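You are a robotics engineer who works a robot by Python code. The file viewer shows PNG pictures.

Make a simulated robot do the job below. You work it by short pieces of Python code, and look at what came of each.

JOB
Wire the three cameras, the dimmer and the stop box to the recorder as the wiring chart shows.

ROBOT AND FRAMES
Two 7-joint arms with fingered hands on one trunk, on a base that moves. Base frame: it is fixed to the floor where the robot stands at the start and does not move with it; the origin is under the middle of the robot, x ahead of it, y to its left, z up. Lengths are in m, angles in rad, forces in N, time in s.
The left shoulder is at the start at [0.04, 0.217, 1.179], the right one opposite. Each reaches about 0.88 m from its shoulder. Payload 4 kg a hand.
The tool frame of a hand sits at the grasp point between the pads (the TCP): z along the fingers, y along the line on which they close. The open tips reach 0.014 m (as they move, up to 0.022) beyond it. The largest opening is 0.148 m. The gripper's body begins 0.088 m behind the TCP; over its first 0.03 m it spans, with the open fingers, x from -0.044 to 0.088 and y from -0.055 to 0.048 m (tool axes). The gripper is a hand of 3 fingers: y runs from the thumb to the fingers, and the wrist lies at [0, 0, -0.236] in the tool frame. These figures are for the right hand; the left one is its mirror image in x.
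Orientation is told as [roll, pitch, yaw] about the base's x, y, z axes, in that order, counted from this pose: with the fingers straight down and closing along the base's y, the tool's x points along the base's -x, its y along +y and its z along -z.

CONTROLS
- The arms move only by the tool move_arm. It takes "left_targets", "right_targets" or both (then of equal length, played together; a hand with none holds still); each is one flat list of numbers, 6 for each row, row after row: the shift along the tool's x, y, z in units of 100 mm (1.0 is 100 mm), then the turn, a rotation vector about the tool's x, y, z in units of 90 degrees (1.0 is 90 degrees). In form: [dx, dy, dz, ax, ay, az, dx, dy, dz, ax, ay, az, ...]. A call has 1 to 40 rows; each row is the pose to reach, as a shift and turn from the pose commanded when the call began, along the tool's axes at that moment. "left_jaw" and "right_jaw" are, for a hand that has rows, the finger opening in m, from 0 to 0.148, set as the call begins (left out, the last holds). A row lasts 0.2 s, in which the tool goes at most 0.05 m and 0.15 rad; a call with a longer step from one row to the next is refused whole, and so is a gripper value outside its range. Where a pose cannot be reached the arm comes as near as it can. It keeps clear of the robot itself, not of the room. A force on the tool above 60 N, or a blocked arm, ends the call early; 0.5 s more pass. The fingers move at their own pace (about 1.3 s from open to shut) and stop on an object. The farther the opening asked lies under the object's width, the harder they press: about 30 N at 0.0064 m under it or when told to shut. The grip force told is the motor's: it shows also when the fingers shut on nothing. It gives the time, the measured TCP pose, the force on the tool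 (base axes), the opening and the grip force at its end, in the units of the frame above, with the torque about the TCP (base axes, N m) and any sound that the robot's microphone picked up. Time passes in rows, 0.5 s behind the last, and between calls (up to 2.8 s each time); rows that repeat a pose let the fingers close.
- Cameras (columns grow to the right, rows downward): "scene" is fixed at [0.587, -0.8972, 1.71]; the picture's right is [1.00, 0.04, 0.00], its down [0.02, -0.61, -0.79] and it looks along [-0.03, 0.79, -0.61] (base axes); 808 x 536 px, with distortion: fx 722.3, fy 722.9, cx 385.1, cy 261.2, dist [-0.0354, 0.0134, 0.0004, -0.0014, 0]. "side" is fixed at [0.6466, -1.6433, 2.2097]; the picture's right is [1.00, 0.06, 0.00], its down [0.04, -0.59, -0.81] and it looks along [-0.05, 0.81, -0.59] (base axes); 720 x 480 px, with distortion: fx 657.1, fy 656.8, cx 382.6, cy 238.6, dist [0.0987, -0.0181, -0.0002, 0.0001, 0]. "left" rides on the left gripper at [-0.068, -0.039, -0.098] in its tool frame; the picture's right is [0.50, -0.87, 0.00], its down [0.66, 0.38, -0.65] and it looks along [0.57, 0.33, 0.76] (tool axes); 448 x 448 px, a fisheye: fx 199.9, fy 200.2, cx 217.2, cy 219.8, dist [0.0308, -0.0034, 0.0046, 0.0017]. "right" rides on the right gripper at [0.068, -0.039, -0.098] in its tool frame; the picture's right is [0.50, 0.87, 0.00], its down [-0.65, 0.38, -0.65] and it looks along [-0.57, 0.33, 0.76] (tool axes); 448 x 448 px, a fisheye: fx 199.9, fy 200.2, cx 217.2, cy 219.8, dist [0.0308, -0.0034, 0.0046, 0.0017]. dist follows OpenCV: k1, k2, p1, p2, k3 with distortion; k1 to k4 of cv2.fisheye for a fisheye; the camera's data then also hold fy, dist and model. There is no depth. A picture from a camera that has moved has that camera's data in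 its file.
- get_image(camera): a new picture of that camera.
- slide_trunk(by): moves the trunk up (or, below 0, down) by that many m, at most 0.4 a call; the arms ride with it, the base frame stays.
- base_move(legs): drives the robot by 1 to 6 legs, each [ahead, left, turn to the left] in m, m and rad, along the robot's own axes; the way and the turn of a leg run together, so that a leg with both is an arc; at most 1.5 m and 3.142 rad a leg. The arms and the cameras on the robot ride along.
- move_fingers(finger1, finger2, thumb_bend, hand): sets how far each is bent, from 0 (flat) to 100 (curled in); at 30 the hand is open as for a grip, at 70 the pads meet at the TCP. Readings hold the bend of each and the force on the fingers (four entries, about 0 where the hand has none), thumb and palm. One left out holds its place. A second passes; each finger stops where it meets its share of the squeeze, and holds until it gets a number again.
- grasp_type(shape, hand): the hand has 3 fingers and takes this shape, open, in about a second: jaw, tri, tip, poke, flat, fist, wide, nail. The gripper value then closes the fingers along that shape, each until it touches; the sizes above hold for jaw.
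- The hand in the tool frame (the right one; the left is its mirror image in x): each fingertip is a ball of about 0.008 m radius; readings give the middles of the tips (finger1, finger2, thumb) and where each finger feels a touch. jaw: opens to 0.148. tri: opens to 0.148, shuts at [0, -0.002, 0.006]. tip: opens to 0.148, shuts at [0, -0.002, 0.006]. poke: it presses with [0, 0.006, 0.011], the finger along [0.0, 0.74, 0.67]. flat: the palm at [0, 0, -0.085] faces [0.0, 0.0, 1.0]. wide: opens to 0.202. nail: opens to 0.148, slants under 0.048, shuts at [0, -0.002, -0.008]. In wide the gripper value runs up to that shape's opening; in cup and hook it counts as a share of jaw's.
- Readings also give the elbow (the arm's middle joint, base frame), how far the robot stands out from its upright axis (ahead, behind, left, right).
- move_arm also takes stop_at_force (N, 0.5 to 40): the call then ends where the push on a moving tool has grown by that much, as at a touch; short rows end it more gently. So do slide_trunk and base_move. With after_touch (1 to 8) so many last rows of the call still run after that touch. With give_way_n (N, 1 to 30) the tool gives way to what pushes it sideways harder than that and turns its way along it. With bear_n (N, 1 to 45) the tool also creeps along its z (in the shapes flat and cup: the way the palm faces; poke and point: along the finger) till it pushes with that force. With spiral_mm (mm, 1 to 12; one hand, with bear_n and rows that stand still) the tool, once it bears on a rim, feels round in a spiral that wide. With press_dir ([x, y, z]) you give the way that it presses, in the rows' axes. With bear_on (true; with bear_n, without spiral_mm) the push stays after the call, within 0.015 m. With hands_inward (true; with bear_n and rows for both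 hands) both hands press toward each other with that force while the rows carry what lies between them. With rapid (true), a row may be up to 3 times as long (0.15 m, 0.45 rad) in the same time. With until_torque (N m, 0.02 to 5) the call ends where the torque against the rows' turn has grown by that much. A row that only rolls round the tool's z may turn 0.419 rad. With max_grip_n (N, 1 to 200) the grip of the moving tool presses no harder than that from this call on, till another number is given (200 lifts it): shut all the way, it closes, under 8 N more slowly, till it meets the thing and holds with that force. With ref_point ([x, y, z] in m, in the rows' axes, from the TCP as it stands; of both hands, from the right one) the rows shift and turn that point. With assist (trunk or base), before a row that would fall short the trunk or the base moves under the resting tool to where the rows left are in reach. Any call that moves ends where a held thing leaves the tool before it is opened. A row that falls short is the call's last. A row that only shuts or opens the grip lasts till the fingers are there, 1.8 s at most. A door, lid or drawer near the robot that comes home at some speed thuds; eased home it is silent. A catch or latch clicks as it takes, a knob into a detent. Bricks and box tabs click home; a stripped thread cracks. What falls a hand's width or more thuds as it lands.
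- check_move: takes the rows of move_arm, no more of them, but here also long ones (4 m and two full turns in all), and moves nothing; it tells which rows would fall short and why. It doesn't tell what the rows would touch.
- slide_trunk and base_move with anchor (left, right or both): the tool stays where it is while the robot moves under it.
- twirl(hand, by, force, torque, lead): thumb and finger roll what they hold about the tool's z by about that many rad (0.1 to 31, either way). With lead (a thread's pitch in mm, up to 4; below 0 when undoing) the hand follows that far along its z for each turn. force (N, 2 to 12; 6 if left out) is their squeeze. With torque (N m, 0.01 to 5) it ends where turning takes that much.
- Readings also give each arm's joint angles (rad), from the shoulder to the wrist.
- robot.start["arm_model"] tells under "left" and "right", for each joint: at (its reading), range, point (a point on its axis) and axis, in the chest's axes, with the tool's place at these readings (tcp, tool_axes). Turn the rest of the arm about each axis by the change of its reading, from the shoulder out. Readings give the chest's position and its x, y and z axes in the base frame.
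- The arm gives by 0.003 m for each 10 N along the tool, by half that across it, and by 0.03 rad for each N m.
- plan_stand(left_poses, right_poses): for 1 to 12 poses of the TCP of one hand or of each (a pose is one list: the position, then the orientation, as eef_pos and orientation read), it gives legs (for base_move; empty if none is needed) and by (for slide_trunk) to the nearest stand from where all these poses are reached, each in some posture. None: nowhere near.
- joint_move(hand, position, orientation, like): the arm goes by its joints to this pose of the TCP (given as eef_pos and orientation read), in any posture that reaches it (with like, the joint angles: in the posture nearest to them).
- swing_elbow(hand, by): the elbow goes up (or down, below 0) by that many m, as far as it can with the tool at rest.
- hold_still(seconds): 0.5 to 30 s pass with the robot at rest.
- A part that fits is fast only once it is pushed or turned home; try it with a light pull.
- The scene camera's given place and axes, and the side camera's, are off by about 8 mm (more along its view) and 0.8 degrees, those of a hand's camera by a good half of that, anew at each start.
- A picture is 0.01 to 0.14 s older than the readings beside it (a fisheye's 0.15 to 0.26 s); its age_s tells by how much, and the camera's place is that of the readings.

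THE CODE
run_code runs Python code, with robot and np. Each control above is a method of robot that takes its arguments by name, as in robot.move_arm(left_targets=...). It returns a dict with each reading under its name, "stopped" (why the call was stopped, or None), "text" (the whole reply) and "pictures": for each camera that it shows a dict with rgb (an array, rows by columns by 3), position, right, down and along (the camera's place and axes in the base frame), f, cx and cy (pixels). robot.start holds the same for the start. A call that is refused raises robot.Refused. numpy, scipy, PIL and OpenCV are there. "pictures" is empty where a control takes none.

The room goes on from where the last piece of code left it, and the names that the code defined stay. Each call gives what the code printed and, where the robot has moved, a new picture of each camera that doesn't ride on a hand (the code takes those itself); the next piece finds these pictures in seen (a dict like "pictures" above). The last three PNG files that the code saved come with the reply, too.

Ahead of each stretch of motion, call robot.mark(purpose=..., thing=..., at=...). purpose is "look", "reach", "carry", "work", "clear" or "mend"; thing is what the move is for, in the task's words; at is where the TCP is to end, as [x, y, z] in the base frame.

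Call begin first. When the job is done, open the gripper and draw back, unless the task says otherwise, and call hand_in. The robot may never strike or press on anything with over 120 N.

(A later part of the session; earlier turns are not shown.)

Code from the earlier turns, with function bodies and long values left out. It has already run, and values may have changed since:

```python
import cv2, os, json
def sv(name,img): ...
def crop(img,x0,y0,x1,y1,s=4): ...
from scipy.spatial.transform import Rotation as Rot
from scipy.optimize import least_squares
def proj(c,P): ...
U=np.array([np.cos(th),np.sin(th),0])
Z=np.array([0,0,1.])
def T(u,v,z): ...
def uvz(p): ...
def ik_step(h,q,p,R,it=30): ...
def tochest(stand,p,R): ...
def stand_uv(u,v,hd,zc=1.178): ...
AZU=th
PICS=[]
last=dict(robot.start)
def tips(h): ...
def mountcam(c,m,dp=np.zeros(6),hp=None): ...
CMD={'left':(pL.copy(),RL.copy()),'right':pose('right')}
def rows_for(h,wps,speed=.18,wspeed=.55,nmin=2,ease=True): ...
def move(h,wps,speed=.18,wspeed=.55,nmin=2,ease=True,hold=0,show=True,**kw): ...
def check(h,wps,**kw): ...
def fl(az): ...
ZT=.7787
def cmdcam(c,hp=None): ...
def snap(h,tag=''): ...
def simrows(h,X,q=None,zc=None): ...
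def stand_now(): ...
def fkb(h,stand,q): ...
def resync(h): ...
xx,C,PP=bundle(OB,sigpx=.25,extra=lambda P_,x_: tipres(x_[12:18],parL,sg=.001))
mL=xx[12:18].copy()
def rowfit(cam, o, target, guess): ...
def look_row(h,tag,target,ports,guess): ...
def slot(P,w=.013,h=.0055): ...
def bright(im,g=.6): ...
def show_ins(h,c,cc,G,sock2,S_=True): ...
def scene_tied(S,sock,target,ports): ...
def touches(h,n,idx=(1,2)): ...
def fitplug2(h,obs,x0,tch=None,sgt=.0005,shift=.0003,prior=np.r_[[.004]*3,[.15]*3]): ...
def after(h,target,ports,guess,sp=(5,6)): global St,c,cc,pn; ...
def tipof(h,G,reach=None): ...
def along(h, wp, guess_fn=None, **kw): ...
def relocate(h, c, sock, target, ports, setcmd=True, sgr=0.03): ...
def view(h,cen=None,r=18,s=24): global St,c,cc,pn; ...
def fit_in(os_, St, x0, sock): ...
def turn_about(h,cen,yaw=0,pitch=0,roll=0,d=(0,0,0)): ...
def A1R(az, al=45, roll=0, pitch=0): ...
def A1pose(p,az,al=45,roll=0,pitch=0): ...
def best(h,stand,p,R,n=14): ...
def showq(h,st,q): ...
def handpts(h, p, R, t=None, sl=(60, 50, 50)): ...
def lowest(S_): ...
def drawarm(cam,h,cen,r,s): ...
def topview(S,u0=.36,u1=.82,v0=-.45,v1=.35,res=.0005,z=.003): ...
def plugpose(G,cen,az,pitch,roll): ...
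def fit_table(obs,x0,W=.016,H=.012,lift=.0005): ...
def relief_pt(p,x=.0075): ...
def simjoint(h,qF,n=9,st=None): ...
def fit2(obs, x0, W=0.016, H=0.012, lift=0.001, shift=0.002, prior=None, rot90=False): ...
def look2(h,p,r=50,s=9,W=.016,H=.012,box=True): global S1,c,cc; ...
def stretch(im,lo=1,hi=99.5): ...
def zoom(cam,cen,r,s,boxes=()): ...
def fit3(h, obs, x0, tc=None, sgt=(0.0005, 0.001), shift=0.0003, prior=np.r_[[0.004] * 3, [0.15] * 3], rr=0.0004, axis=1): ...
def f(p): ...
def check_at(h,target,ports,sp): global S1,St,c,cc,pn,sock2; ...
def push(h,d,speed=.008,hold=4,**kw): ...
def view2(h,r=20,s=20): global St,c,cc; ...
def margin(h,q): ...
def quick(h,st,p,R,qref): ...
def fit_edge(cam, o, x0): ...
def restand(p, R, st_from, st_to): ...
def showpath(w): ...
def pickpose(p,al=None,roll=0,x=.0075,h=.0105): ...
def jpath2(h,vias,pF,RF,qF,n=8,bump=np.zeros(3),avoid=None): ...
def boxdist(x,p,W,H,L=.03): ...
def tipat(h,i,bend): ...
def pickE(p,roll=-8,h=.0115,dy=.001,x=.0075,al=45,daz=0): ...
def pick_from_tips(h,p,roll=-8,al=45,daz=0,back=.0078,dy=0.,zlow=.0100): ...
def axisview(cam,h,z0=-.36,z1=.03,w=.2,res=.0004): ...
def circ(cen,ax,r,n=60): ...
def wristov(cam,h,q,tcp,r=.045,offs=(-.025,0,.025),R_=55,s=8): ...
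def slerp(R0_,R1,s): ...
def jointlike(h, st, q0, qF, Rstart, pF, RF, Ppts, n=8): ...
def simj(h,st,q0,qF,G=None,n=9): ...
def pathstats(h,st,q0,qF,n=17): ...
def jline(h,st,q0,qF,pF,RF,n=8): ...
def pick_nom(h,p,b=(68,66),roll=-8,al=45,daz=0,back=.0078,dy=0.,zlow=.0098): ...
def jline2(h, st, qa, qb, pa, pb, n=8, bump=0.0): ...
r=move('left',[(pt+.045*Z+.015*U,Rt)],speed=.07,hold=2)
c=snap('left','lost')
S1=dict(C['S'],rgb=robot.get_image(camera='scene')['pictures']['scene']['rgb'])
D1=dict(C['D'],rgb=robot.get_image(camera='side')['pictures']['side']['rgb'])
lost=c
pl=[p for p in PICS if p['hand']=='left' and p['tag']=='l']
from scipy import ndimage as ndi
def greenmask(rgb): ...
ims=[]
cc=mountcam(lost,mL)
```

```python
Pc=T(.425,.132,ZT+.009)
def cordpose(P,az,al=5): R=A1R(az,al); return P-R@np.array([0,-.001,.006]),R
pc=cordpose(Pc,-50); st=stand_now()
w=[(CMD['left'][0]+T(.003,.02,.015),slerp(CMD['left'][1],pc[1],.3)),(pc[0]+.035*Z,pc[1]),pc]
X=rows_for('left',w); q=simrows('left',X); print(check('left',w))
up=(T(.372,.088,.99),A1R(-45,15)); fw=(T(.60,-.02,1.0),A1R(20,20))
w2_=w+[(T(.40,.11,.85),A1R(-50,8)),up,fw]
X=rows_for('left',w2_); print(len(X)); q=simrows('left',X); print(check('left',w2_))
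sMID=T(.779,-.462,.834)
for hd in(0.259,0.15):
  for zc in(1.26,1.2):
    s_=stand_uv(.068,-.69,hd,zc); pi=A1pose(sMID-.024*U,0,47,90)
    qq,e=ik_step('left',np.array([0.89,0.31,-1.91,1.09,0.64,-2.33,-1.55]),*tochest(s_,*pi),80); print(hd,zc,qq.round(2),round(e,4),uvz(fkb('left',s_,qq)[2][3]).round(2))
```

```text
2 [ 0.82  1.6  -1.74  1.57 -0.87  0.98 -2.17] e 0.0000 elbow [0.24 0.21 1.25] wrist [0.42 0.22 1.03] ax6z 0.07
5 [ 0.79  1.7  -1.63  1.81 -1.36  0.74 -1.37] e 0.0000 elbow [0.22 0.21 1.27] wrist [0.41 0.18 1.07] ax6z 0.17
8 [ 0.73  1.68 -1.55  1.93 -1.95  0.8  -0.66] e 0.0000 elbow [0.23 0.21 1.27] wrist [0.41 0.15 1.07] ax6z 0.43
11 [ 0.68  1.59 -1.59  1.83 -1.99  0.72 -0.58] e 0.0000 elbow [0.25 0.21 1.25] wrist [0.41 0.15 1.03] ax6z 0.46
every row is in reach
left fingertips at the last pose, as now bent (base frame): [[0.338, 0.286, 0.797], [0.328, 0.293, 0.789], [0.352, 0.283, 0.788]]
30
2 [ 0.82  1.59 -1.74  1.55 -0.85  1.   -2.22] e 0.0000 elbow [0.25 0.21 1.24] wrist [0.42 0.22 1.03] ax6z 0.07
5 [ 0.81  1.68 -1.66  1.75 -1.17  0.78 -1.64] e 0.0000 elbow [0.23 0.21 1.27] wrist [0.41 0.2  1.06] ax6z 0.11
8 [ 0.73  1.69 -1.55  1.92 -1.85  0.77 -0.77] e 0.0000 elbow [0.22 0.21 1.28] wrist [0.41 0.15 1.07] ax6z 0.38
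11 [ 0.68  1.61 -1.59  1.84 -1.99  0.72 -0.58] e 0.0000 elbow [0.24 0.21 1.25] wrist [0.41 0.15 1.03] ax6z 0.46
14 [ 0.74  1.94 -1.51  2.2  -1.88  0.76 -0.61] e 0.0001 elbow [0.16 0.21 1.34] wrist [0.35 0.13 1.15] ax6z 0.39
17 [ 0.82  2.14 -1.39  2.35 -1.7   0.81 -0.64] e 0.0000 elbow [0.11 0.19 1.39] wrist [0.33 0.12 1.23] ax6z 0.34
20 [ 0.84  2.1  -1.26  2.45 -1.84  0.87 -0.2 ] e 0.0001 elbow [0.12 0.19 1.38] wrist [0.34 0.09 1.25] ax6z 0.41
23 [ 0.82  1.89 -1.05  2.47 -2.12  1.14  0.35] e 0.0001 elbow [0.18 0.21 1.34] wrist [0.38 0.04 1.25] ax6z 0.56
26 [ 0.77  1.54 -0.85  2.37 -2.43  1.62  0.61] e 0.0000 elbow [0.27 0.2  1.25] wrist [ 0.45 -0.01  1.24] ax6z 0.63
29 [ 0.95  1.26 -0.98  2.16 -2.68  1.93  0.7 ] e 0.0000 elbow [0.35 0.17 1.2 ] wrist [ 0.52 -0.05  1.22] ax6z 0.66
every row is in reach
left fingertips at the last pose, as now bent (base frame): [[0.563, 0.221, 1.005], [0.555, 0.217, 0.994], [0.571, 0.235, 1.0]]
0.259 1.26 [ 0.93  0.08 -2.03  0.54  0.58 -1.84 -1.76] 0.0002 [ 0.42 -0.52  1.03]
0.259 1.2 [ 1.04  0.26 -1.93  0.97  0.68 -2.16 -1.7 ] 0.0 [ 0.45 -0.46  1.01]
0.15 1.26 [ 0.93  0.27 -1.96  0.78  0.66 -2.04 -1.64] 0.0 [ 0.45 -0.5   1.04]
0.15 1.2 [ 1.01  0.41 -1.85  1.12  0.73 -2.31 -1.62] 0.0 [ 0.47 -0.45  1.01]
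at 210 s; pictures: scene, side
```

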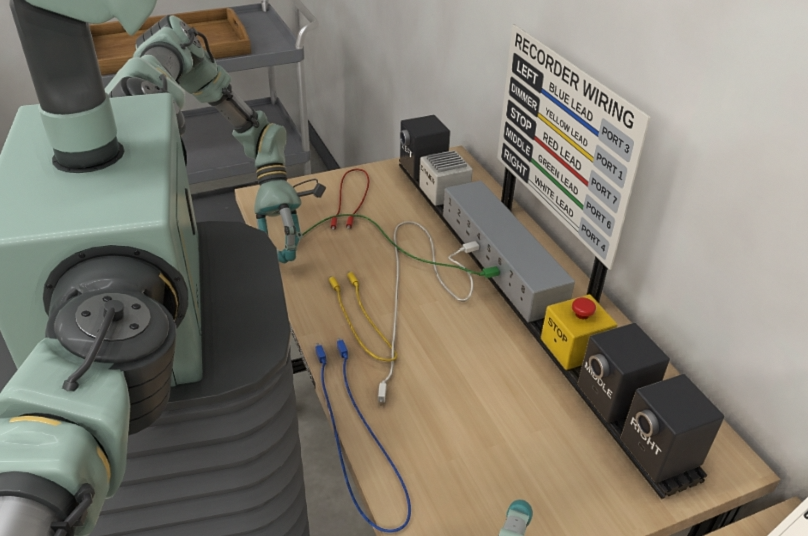

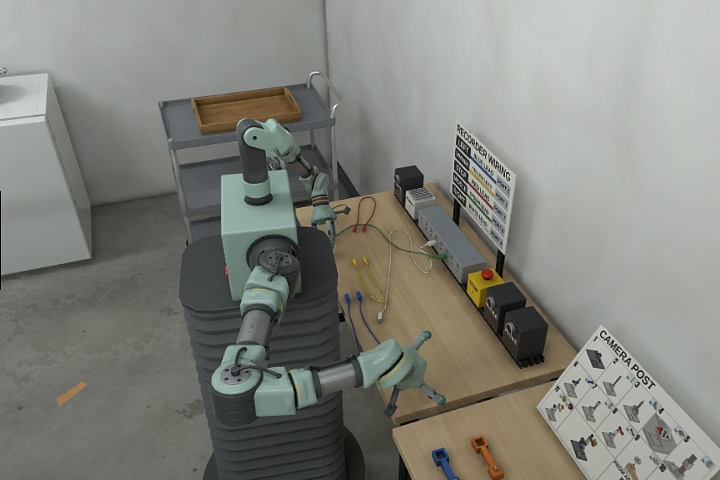

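```python
robot.mark(purpose='mend',thing='green lead (plug hangs over the table edge): pinch its cord',at=[float(a) for a in pc[0]])
w=[(CMD['left'][0]+T(.003,.02,.008),slerp(CMD['left'][1],pc[1],.3)),(pc[0]+.03*Z,pc[1])]
r=move('left',w,speed=.12,wspeed=.6,left_jaw=.03,hold=2); tips('left'); print(last['left_fingertips'])
c=snap('left','cord'); cc=cmdcam(c)
sv('a.png',cv2.resize(c['rgb'],None,fx=2.4,fy=2.4,interpolation=cv2.INTER_CUBIC))
```

```text
t 212.4 left uvz [0.4242 0.134  0.8229] F [-0.2  0.5 -0.6] w 0.0283 gf 0.0 q [ 0.67  1.67 -1.53  1.9  -1.97  0.76 -0.61]
  rows 10 err mm [ 0.2  0.8 -0.7] rot [ 0.002 -0.001 -0.001]
bend [62.0, 62.0, 63.0] rho [0.0228 0.0226 0.023 ] z [0.006  0.0067 0.0059] ff [0.0, 0.0, 0.1, 0.1, 0.1, 0.0] w 0.0283 gf 0.0 {'left_touch': [[-0.0071, 0.0025, 0.0061], [-0.0003, 0.0033, 0.0055], None]}
[[-0.0196, 0.0117, 0.006], [0.0195, 0.0115, 0.0067], [-0.0002, -0.023, 0.0059]]
at 212 s; pictures: scene, side, a.png
```

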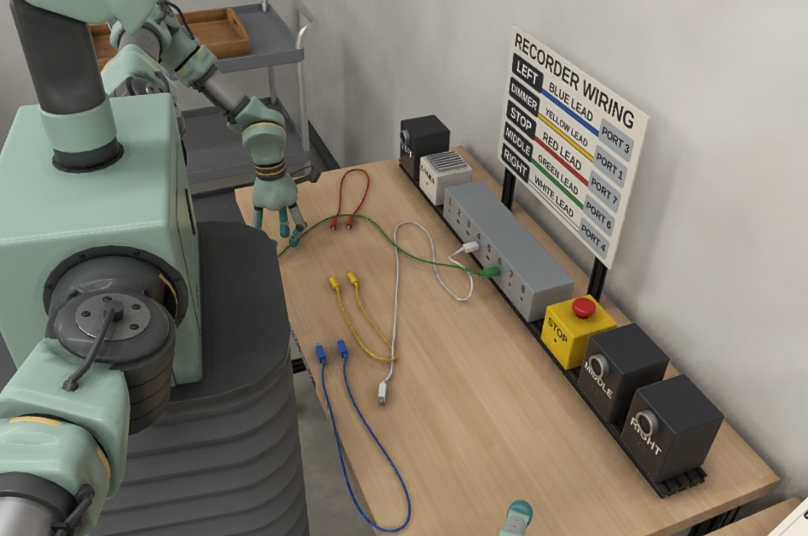

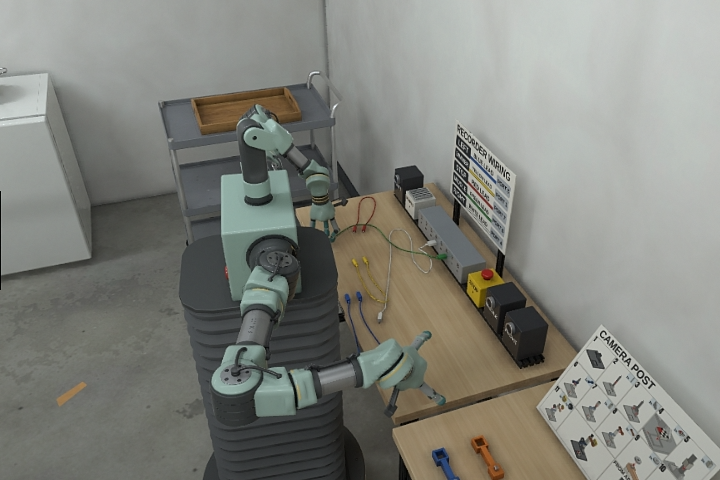

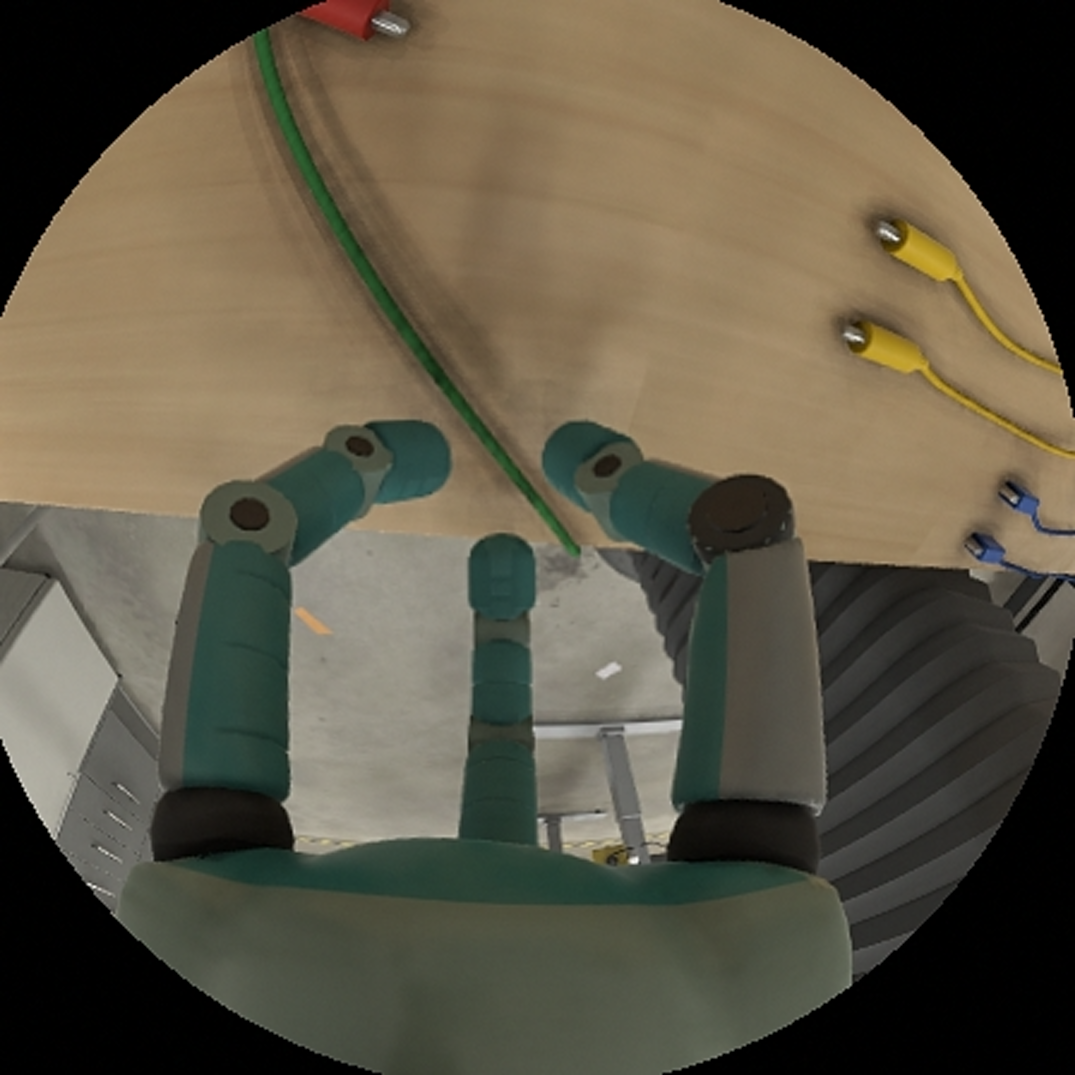

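```python
c=snap('left','cord'); cc=cmdcam(c); S1=dict(C['S'],rgb=robot.get_image(camera='scene')['pictures']['scene']['rgb'])
def curve(x,us):
    t=(us-.45)/.1; return np.array([T(u,np.polyval(x[:4],s),ZT+np.polyval(x[4:8],s)) for u,s in zip(us,t)])
def gm(rgb):
    a=rgb.astype(np.float32); return np.clip(a[...,1]-a[...,0]*1.0,0,None)*(a[...,1]>a[...,2]*1.35)
def cordobs(cam,x,us,half=8):
    g=gm(cam['rgb']); P=proj(cam,curve(x,us)); tg=proj(cam,curve(x,us+.001))-P; tg/=np.linalg.norm(tg,axis=1)[:,None]; nn=tg[:,::-1]*[1,-1]; out=[]
    s=np.linspace(-half,half,81)
    for u,p,n_ in zip(us,P,nn):
        pr=ndi.map_coordinates(g,[(p[1]+s*n_[1]),(p[0]+s*n_[0])],order=1)
        if pr.max()>12 and pr[0]<3 and pr[-1]<3:
            wv=np.clip(pr/pr.max()*2.5,0,1); out.append((u,p+n_*(wv@s)/wv.sum(),n_))
    return out
x=np.array([0,-.012,.075,.152,0,0,0,.009]); cl=mountcam(lost,mL)
for it in range(3):
    O=[(cc,cordobs(cc,x,np.arange(.39,.54,.005),12),.4),(cl,cordobs(cl,x,np.arange(.43,.475,.005),12),.6),(S1,cordobs(S1,x,np.arange(.39,.54,.005),5),.8)]
    f=lambda x:np.concatenate([[((proj(cam,curve(x,np.array([u])))[0]-p)@n_)/sg for u,p,n_ in o] for cam,o,sg in O]+[[(np.polyval(x[4:8],-.69)-.0025)/.001,x[0]/.02,x[4]/.01]])
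    so=least_squares(f,x,x_scale=.001); x=so.x
print([len(o) for _,o,_ in O],np.sqrt(np.mean(so.fun**2)))
for P in curve(x,np.arange(.38,.55,.015)): print(uvz(P-ZT*Z).round(4))
xcord=x
```

```text
[31, 9, 0] 0.3331137887773634
[0.38   0.0937 0.0025]
[0.395  0.1073 0.0041]
[0.41   0.1209 0.005 ]
[0.425  0.1344 0.0053]
[0.44   0.1476 0.0051]
[0.455  0.1603 0.0044]
[0.47   0.1723 0.0034]
[0.485  0.1835 0.0021]
[0.5    0.1937 0.0005]
[ 0.515   0.2027 -0.0013]
[ 0.53    0.2102 -0.0031]
[ 0.545   0.2163 -0.005 ]
at 212 s; pictures: none, as the robot has not moved
```

```python
def cordobs2(cam,x,us,half=5):
    g=cam['rgb'][...,0].astype(np.float32); P=proj(cam,curve(x,us)); tg=proj(cam,curve(x,us+.001))-P; tg/=np.linalg.norm(tg,axis=1)[:,None]; nn=tg[:,::-1]*[1,-1]; out=[]
    s=np.linspace(-half,half,81)
    for u,p,n_ in zip(us,P,nn):
        pr=ndi.map_coordinates(g,[(p[1]+s*n_[1]),(p[0]+s*n_[0])],order=3); bg=np.linspace(pr[:6].mean(),pr[-6:].mean(),81); d=bg-pr
        if min(pr[0],pr[-1])>110 and d.max()>30:
            wv=np.clip(d/d.max()-.4,0,1); out.append((u,p+n_*(wv@s)/wv.sum(),n_))
    return out
x=np.array([0,-.012,.075,.152,0,0,0,.008]); Sp=dict(S1,cx=S1['cx']+.4,cy=S1['cy']-.3)
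for it in range(3):
    O=[(cc,cordobs(cc,x,np.arange(.39,.54,.005),12),.4),(cl,cordobs(cl,x,np.arange(.43,.475,.005),12),1.2),(Sp,cordobs2(S1,x,np.arange(.39,.54,.005),6),.6)]
    f=lambda x:np.concatenate([[((proj(cam,curve(x,np.array([u])))[0]-p)@n_)/sg for u,p,n_ in o] for cam,o,sg in O]+[[(np.polyval(x[4:8],-.69)-.0025)/.001,x[0]/.02,x[4]/.01]])
    so=least_squares(f,x,x_scale=.001); x=so.x
print([len(o) for _,o,_ in O],np.sqrt(np.mean(so.fun**2)),[round(o[0],3) for o in O[2][1]])
for P in curve(x,np.arange(.38,.55,.015)): print(uvz(P-ZT*Z).round(4))
xcord=x
```

```text
[31, 9, 13] 0.27805231789379553 [np.float64(0.42), np.float64(0.425), np.float64(0.43), np.float64(0.435), np.float64(0.44), np.float64(0.5), np.float64(0.505), np.float64(0.51), np.float64(0.515), np.float64(0.52), np.float64(0.525), np.float64(0.53), np.float64(0.535)]
[0.38   0.0938 0.0025]
[0.395  0.1075 0.0037]
[0.41   0.1211 0.0044]
[0.425  0.1347 0.0046]
[0.44   0.1478 0.0045]
[0.455  0.1604 0.0041]
[0.47   0.1723 0.0037]
[0.485  0.1832 0.0033]
[0.5    0.1929 0.0029]
[0.515  0.2013 0.0029]
[0.53   0.2081 0.0031]
[0.545  0.2132 0.0038]
at 212 s; pictures: none, as the robot has not moved
```

```python
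Pc=curve(xcord,np.array([.422]))[0]; d=uvz(curve(xcord,np.array([.423]))[0]-Pc); azc=np.degrees(np.arctan2(d[1],d[0])); print(azc)
R=A1R(azc-90,0); p=Pc-R@np.array([0,-.002,0]); p[2]=ZT+.0135; pc=(p,R)
r=move('left',[(p+.008*Z,R),pc],speed=.03,hold=1); tips('left')
if uvz(last['left_contact_force'])[2]<2: r=push('left',(0,0,-1.2),hold=0)
print(uvz(last['left_contact_force']))
```

```text
41.845481309453035
t 214.3 left uvz [0.4192 0.1332 0.7949] F [-1.   0.7  9.2] w 0.0315 gf 0.0 q [ 0.65  1.59 -1.54  1.86 -2.12  0.84 -0.48]
  rows 7 err mm [-1.5 -0.2  2.7] rot [ 0.002  0.001 -0.001]
bend [62.0, 62.0, 62.0] rho [0.0228 0.0225 0.0219] z [0.006  0.0055 0.0047] ff [3.2, 2.8, 0.0, 0.0, 3.4, 0.1] w 0.0315 gf 0.0 {'left_touch': [[-0.019, 0.0107, 0.0148], [0.0193, 0.0103, 0.0146], [0.0012, -0.0245, 0.0156]]}
[-1.02   0.663  9.2  ]
at 214 s; pictures: scene, side
```

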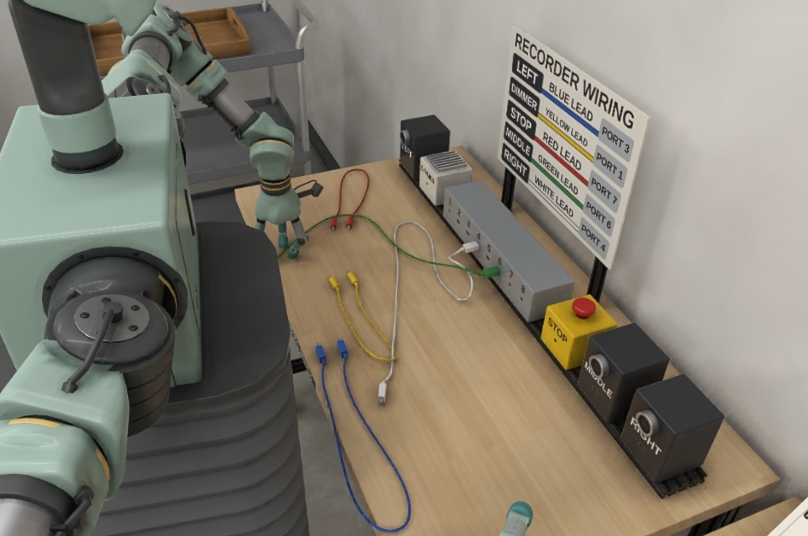

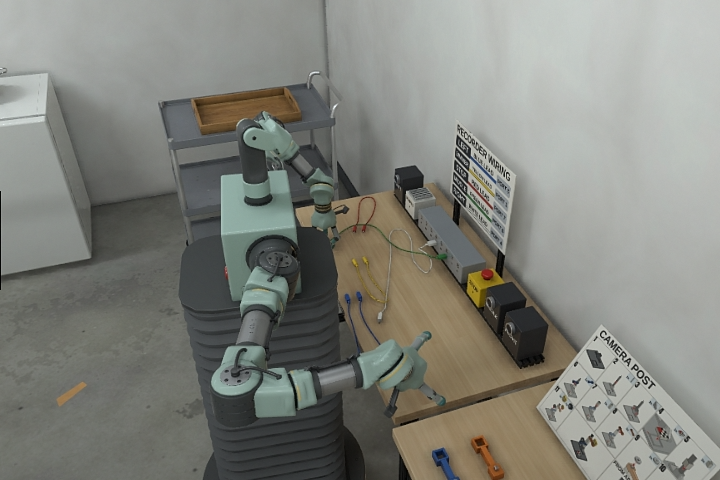

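```python
pt,Rt=CMD['left']
r=move('left',[(pt+.001*Z,Rt)],nmin=2,ease=False,hold=3,left_jaw=0.); tips('left'); print(last['left_fingertips'])
c=snap('left','cord'); cc=cmdcam(c)
sv('a.png',crop(c['rgb'],140,130,280,270,7))
```

```text
t 216.0 left uvz [0.4201 0.1345 0.7965] F [-0.1  0.2 11.3] w 0.0 gf 30.2 q [ 0.65  1.59 -1.53  1.87 -2.12  0.85 -0.48]
  rows 5 err mm [-0.6  1.   3.3] rot [ 0.004  0.001 -0.001]
bend [68.0, 68.0, 70.0] rho [0.0104 0.0106 0.0081] z [0.0078 0.008  0.0078] ff [4.7, 2.2, 0.0, 0.0, 4.1, 0.0] w 0.0 gf 30.2 {'left_touch': [[-0.0087, 0.0048, 0.017], [0.0081, 0.0055, 0.0166], [0.0005, -0.0103, 0.0165]]}
[[-0.0092, 0.0049, 0.0078], [0.0095, 0.0047, 0.008], [0.0004, -0.0081, 0.0078]]
at 216 s; pictures: scene, side, a.png
```

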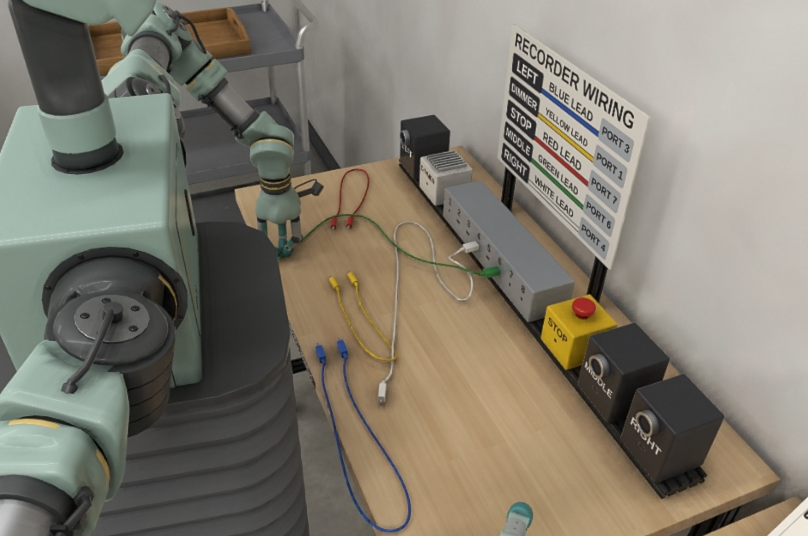

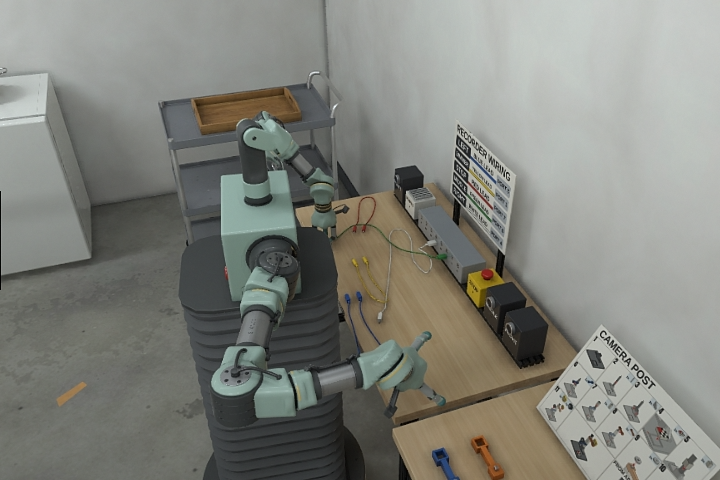

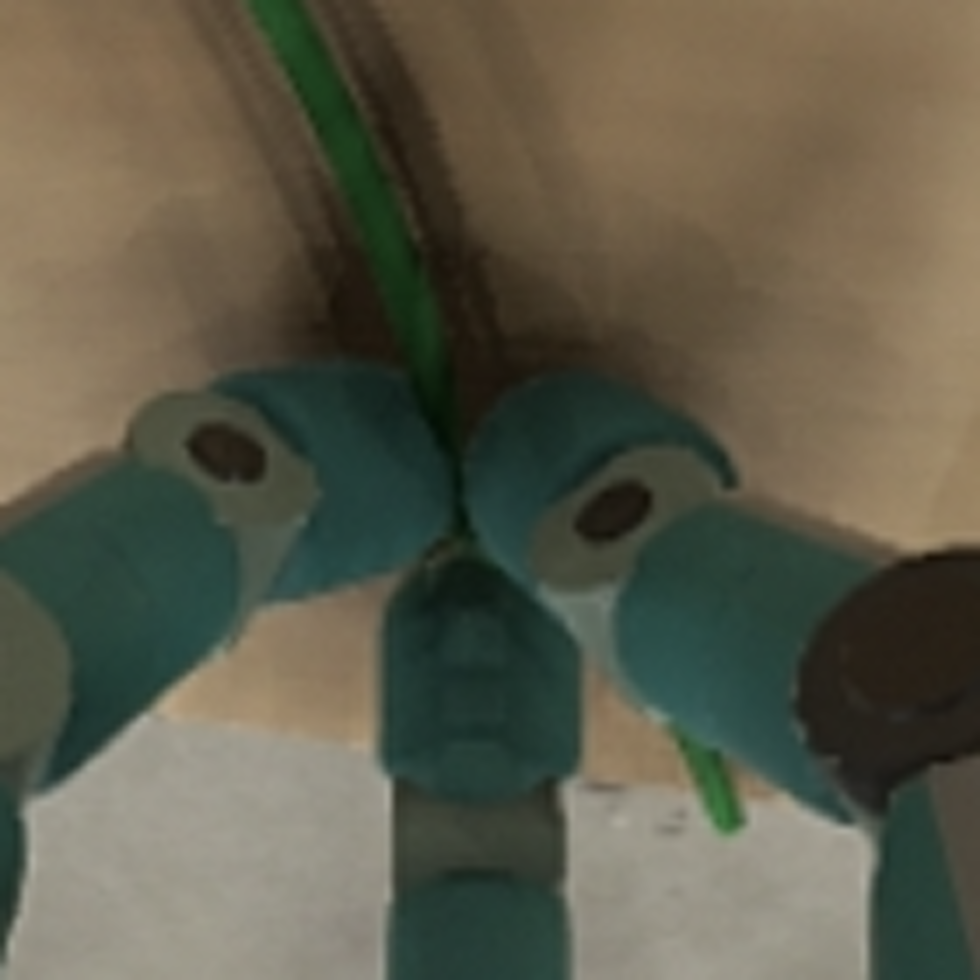

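```python
def sideR(azh,tilt):
    # hand pointing along azimuth azh (deg from U), tilted down by tilt; tool x downward, camera up (left hand)
    f,l=fl(AZU+np.radians(azh)); t=np.radians(tilt); z=f*np.cos(t)-Z*np.sin(t); x=-Z*np.cos(t)-f*np.sin(t); return np.c_[x,np.cross(z,x),z]
st=stand_now()
for azh in(-50,-30,0,30):
  for tilt in(0,25):
    R=sideR(azh,tilt); p=T(.385,.085,.70); b=best('left',st,p,R,n=20); print(azh,tilt,'wrist',uvz(p-.236*R[:,2]).round(2),b)
pt,Rt=CMD['left']
RL=sideR(-30,35); pL=T(.30,.13,.76)
w=[(pt+.025*Z,Rt),(T(.35,.135,.83),slerp(Rt,RL,.45)),(pL,RL)]
X=rows_for('left',w); simrows('left',X); print(check('left',w))
```

```text
-50 0 wrist [0.23 0.27 0.7 ] {}
-50 25 wrist [0.25 0.25 0.8 ] {1: (np.float64(0.77), [0.1, 1.06, -1.76, 0.8, 0.42, 1.6, 1.27]), -1: (np.float64(0.77), [-0.1, 1.06, -1.33, 0.8, -2.09, -1.49, -0.87])}
-30 0 wrist [0.18 0.2  0.7 ] {}
-30 25 wrist [0.2  0.19 0.8 ] {-1: (np.float64(1.03), [-0.09, 1.12, -1.53, 1.13, -1.55, -1.4, -1.21]), 1: (np.float64(0.86), [0.01, 1.11, -1.71, 1.13, 0.86, 1.46, 1.09])}
0 0 wrist [0.15 0.08 0.7 ] {1: (np.float64(0.81), [-0.17, 0.74, -1.44, 0.85, 0.94, 2.03, 0.81]), -1: (np.float64(0.81), [-0.17, 0.74, -1.43, 0.85, -0.86, -2.02, -0.99])}
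0 25 wrist [0.17 0.08 0.8 ] {1: (np.float64(1.01), [-0.11, 1.08, -1.55, 1.47, 1.38, 1.55, 0.73]), -1: (np.float64(0.98), [-0.09, 1.08, -1.58, 1.47, -0.84, -1.56, -1.49])}
30 0 wrist [ 0.18 -0.03  0.7 ] {1: (np.float64(0.8), [-0.24, 0.66, -1.13, 1.14, 1.19, 2.06, 0.43]), -1: (np.float64(0.72), [-0.19, 0.67, -1.24, 1.14, -0.44, -2.14, -1.25])}
30 25 wrist [ 0.2  -0.02  0.8 ] {-1: (np.float64(0.85), [-0.04, 0.97, -1.51, 1.66, -0.18, -1.93, -1.49]), 1: (np.float64(0.85), [-0.03, 0.97, -1.52, 1.66, 1.71, 1.93, 0.4])}
2 [ 0.66  1.64 -1.51  1.94 -2.13  0.88 -0.51] e 0.0000 elbow [0.24 0.21 1.26] wrist [0.41 0.13 1.06] ax6z 0.51
5 [ 0.64  1.77 -1.7   2.08 -2.54  0.53 -0.22] e 0.0001 elbow [0.21 0.21 1.3 ] wrist [0.33 0.14 1.06] ax6z 0.63
8 [ 1.38  2.02 -2.44  2.08 -2.83  0.29 -0.46] e 0.0001 elbow [0.09 0.2  1.27] wrist [0.24 0.15 1.04] ax6z 0.72
11 [ 1.54  2.14 -2.55  1.93 -2.41 -0.13 -1.08] e 0.0637 elbow [0.05 0.19 1.24] wrist [0.21 0.19 1.02] ax6z 0.58
14 [ 1.73  2.25 -2.55  1.71 -2.84 -0.51 -0.77] e 0.1502 elbow [0.02 0.17 1.21] wrist [0.19 0.24 1.  ] ax6z 0.86
17 [ 1.87  2.31 -2.55  1.51 -2.84 -0.83 -0.76] e 0.2057 elbow [0.01 0.16 1.17] wrist [0.17 0.28 0.98] ax6z 0.89
left hand would fall short: row 11, 14, 15, 16, 17, 18 (row 11: joint 3 at its end (1 is at the shoulder); short by 0.003 m and 0.035 rad; another posture of the arm reaches the last pose; with assist the robot looks for a place from which the rows are in reach)
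left fingertips at the last pose, as now bent (base frame): [[0.228, 0.243, 0.757], [0.224, 0.241, 0.75], [0.226, 0.236, 0.755]]
at 218 s; pictures: scene, side
```

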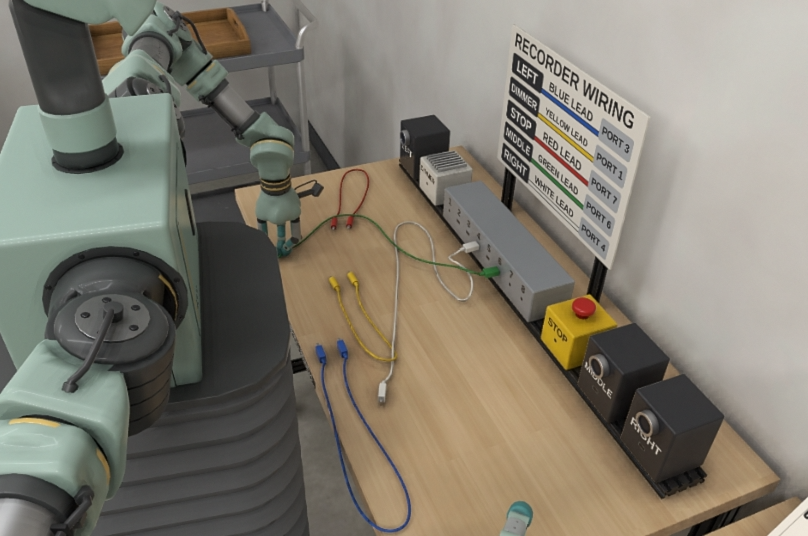

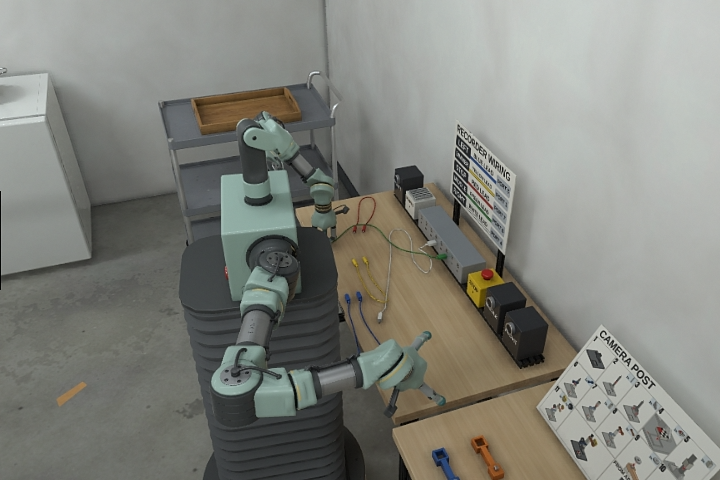

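```python
pt,Rt=CMD['left']
r=move('left',[(pt+T(-.004,-.003,.032),Rt)],speed=.06,hold=1); tips('left'); print(last['left_fingertips'])
c=snap('left','cord'); cc=cmdcam(c)
sv('a.png',crop(c['rgb'],100,90,320,310,4))
```

```text
t 219.0 left uvz [0.4158 0.1302 0.8228] F [ 0.   0.1 -0.5] w 0.0 gf 30.3 q [ 0.66  1.66 -1.5   1.95 -2.12  0.91 -0.5 ]
  rows 4 err mm [-0.9 -0.3 -2.4] rot [ 0.002  0.005 -0.002]
bend [72.0, 70.0, 70.0] rho [0.0048 0.0067 0.0029] z [0.0054 0.0065 0.0055] ff [0.0, 0.0, 0.1, 0.0, 0.1, 0.0] w 0.0 gf 30.3 {'left_touch': [[-0.0087, 0.0048, 0.017], [0.0081, 0.0055, 0.0166], [0.0005, -0.0103, 0.0165]]}
[[-0.0023, 0.0042, 0.0054], [0.0065, 0.0018, 0.0065], [-0.0003, -0.0029, 0.0055]]
at 219 s; pictures: scene, side, a.png
```

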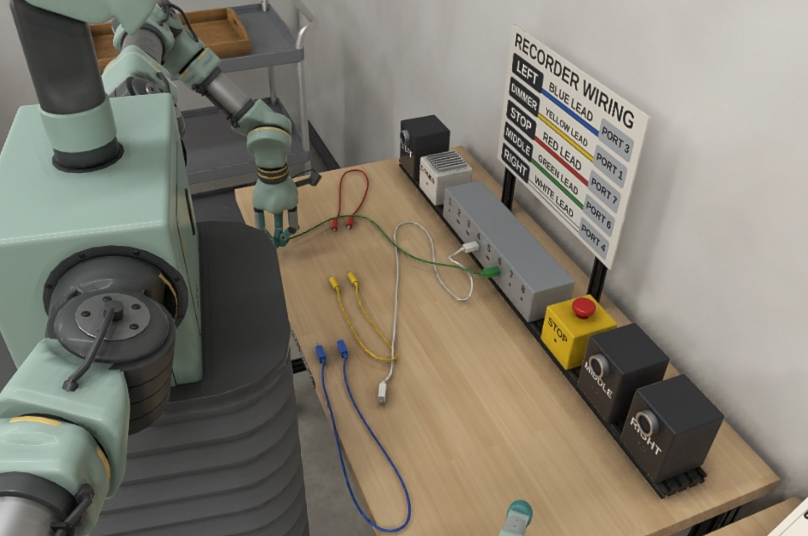

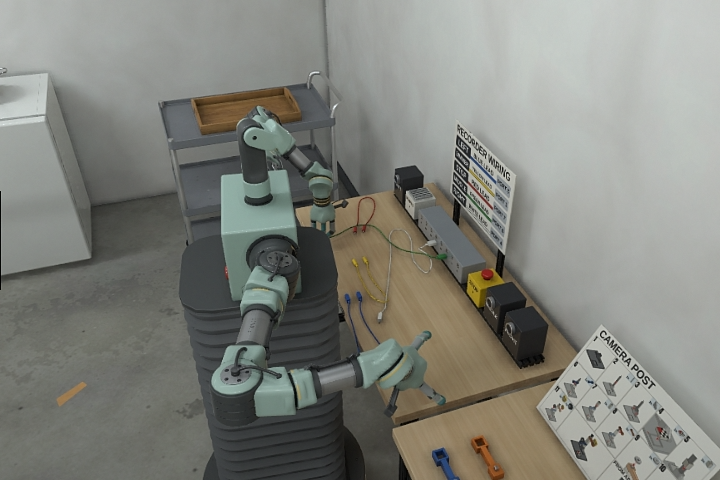

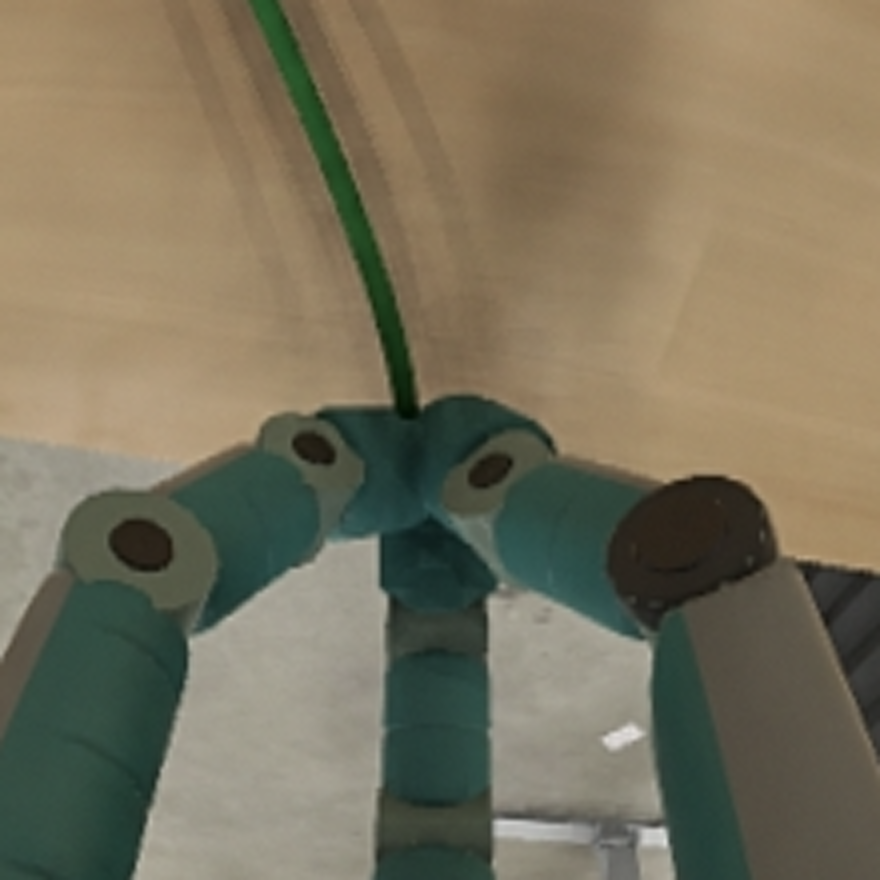

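```python
pt,Rt=CMD['left']
def tiltx(R,deg): return R@Rot.from_rotvec([0,-np.radians(deg),0]).as_matrix()   # tool +x turns toward +z (downward)
up=(T(.385,.10,.975),tiltx(A1R(-40,8),22))
w=[(T(.395,.112,.87),tiltx(A1R(-47,2),10)),up]
X=rows_for('left',w,speed=.09); simrows('left',X); tx=check('left',w,speed=.09); print(tx)
robot.mark(purpose='mend',thing='green lead: lift the hanging plug back over the table',at=[float(a) for a in up[0]])
if tx.startswith('every'):
    r=move('left',w,speed=.09,hold=2); tips('left'); print(last['left_fingertips'])
    c=snap('left','cord'); cc=cmdcam(c); S1=dict(C['S'],rgb=robot.get_image(camera='scene')['pictures']['scene']['rgb'])
    sv('a.png',np.hstack([cv2.resize(c['rgb'],None,fx=2,fy=2,interpolation=cv2.INTER_CUBIC),crop(S1['rgb'],200,90,424,314,4)]))
```

```text
2 [ 0.65  1.76 -1.52  2.22 -2.5   0.93 -0.11] e 0.0001 elbow [0.21 0.21 1.3 ] wrist [0.36 0.09 1.1 ] ax6z 0.63
5 [ 0.77  1.91 -1.58  2.46 -2.76  1.05  0.09] e 0.0001 elbow [0.17 0.21 1.33] wrist [0.32 0.07 1.15] ax6z 0.74
8 [ 1.14  2.04 -1.7   2.49 -2.73  1.26 -0.05] e 0.0476 elbow [0.11 0.2  1.32] wrist [0.31 0.07 1.19] ax6z 0.80
left hand would fall short: row 7, 8, 9 (row 7: joint 4 at its end (1 is at the shoulder); short by 0.005 m and 0.017 rad; the last pose is in reach with the trunk moved by -0.2 m; with assist the robot looks for a place from which the rows are in reach)
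left fingertips at the last pose, as now bent (base frame): [[0.309, 0.25, 0.969], [0.31, 0.243, 0.966], [0.316, 0.247, 0.969]]
at 219 s; pictures: scene, side
```

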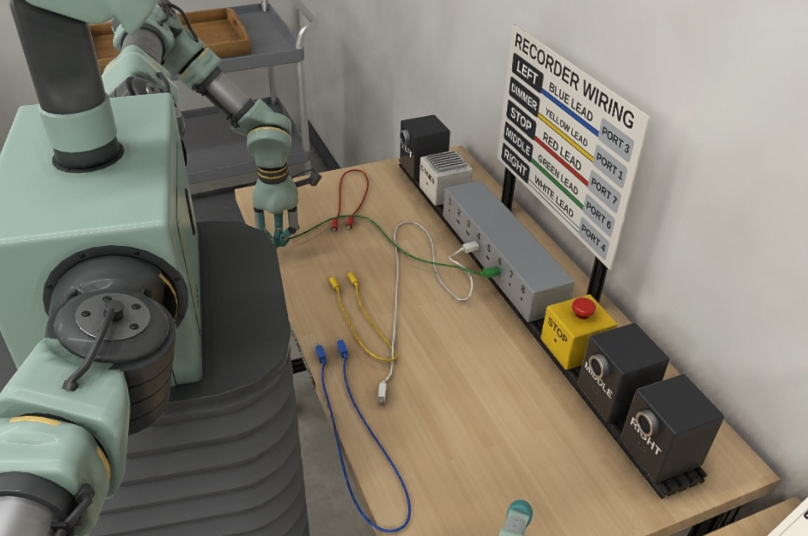

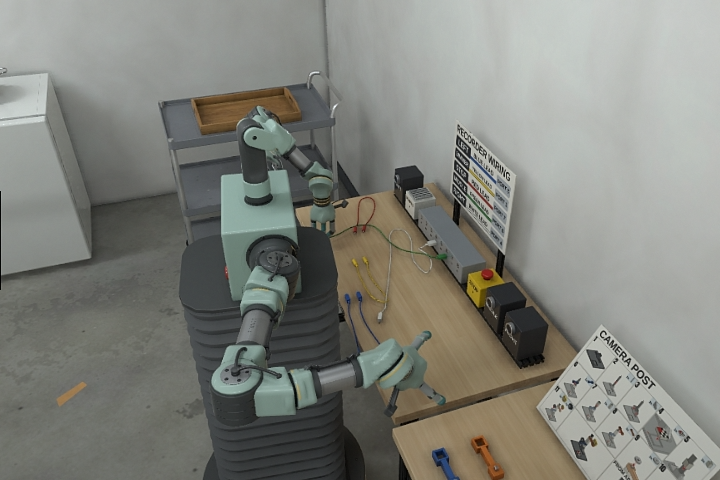

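```python
up=(T(.385,.10,.975),A1R(-48,20))
w=[(T(.395,.112,.87),A1R(-48,7)),up]
X=rows_for('left',w,speed=.09); simrows('left',X); tx=check('left',w,speed=.09); print(tx)
if tx.startswith('every'):
    r=move('left',w,speed=.09,hold=2); tips('left'); print(last['left_fingertips'])
    c=snap('left','cord'); cc=cmdcam(c); S1=dict(C['S'],rgb=robot.get_image(camera='scene')['pictures']['scene']['rgb'])
    sv('a.png',np.hstack([cv2.resize(c['rgb'],None,fx=2,fy=2,interpolation=cv2.INTER_CUBIC),crop(S1['rgb'],200,90,424,314,4)]))
```

```text
2 [ 0.67  1.78 -1.51  2.08 -2.03  0.78 -0.49] e 0.0000 elbow [0.21 0.21 1.3 ] wrist [0.38 0.13 1.1 ] ax6z 0.45
5 [ 0.72  1.97 -1.51  2.18 -1.75  0.67 -0.7 ] e 0.0000 elbow [0.16 0.2  1.35] wrist [0.35 0.15 1.15] ax6z 0.35
8 [ 0.8   2.1  -1.49  2.21 -1.48  0.7  -0.96] e 0.0000 elbow [0.12 0.19 1.37] wrist [0.33 0.16 1.2 ] ax6z 0.23
every row is in reach
left fingertips at the last pose, as now bent (base frame): [[0.311, 0.248, 0.968], [0.309, 0.24, 0.967], [0.316, 0.243, 0.969]]
t 221.7 left uvz [0.3828 0.0996 0.9732] F [ 0.1 -0.8 -0.1] w 0.0 gf 29.7 q [ 0.85  2.11 -1.54  2.21 -1.49  0.7  -0.98]
  rows 11 err mm [-2.2 -0.4 -1.8] rot [-0.002 -0.001 -0.006]
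bend [72.0, 70.0, 70.0] rho [0.005  0.0067 0.0029] z [0.0049 0.0058 0.0055] ff [0.0, 0.0, 0.0, 0.0, 0.0, 0.0] w 0.0 gf 29.7 {'left_touch': [[-0.0087, 0.0048, 0.017], [0.0081, 0.0055, 0.0166], [0.0005, -0.0103, 0.0165]]}
[[-0.0012, 0.0049, 0.0049], [0.0058, 0.0033, 0.0058], [-0.0003, -0.0029, 0.0055]]
at 222 s; pictures: scene, side, a.png
```

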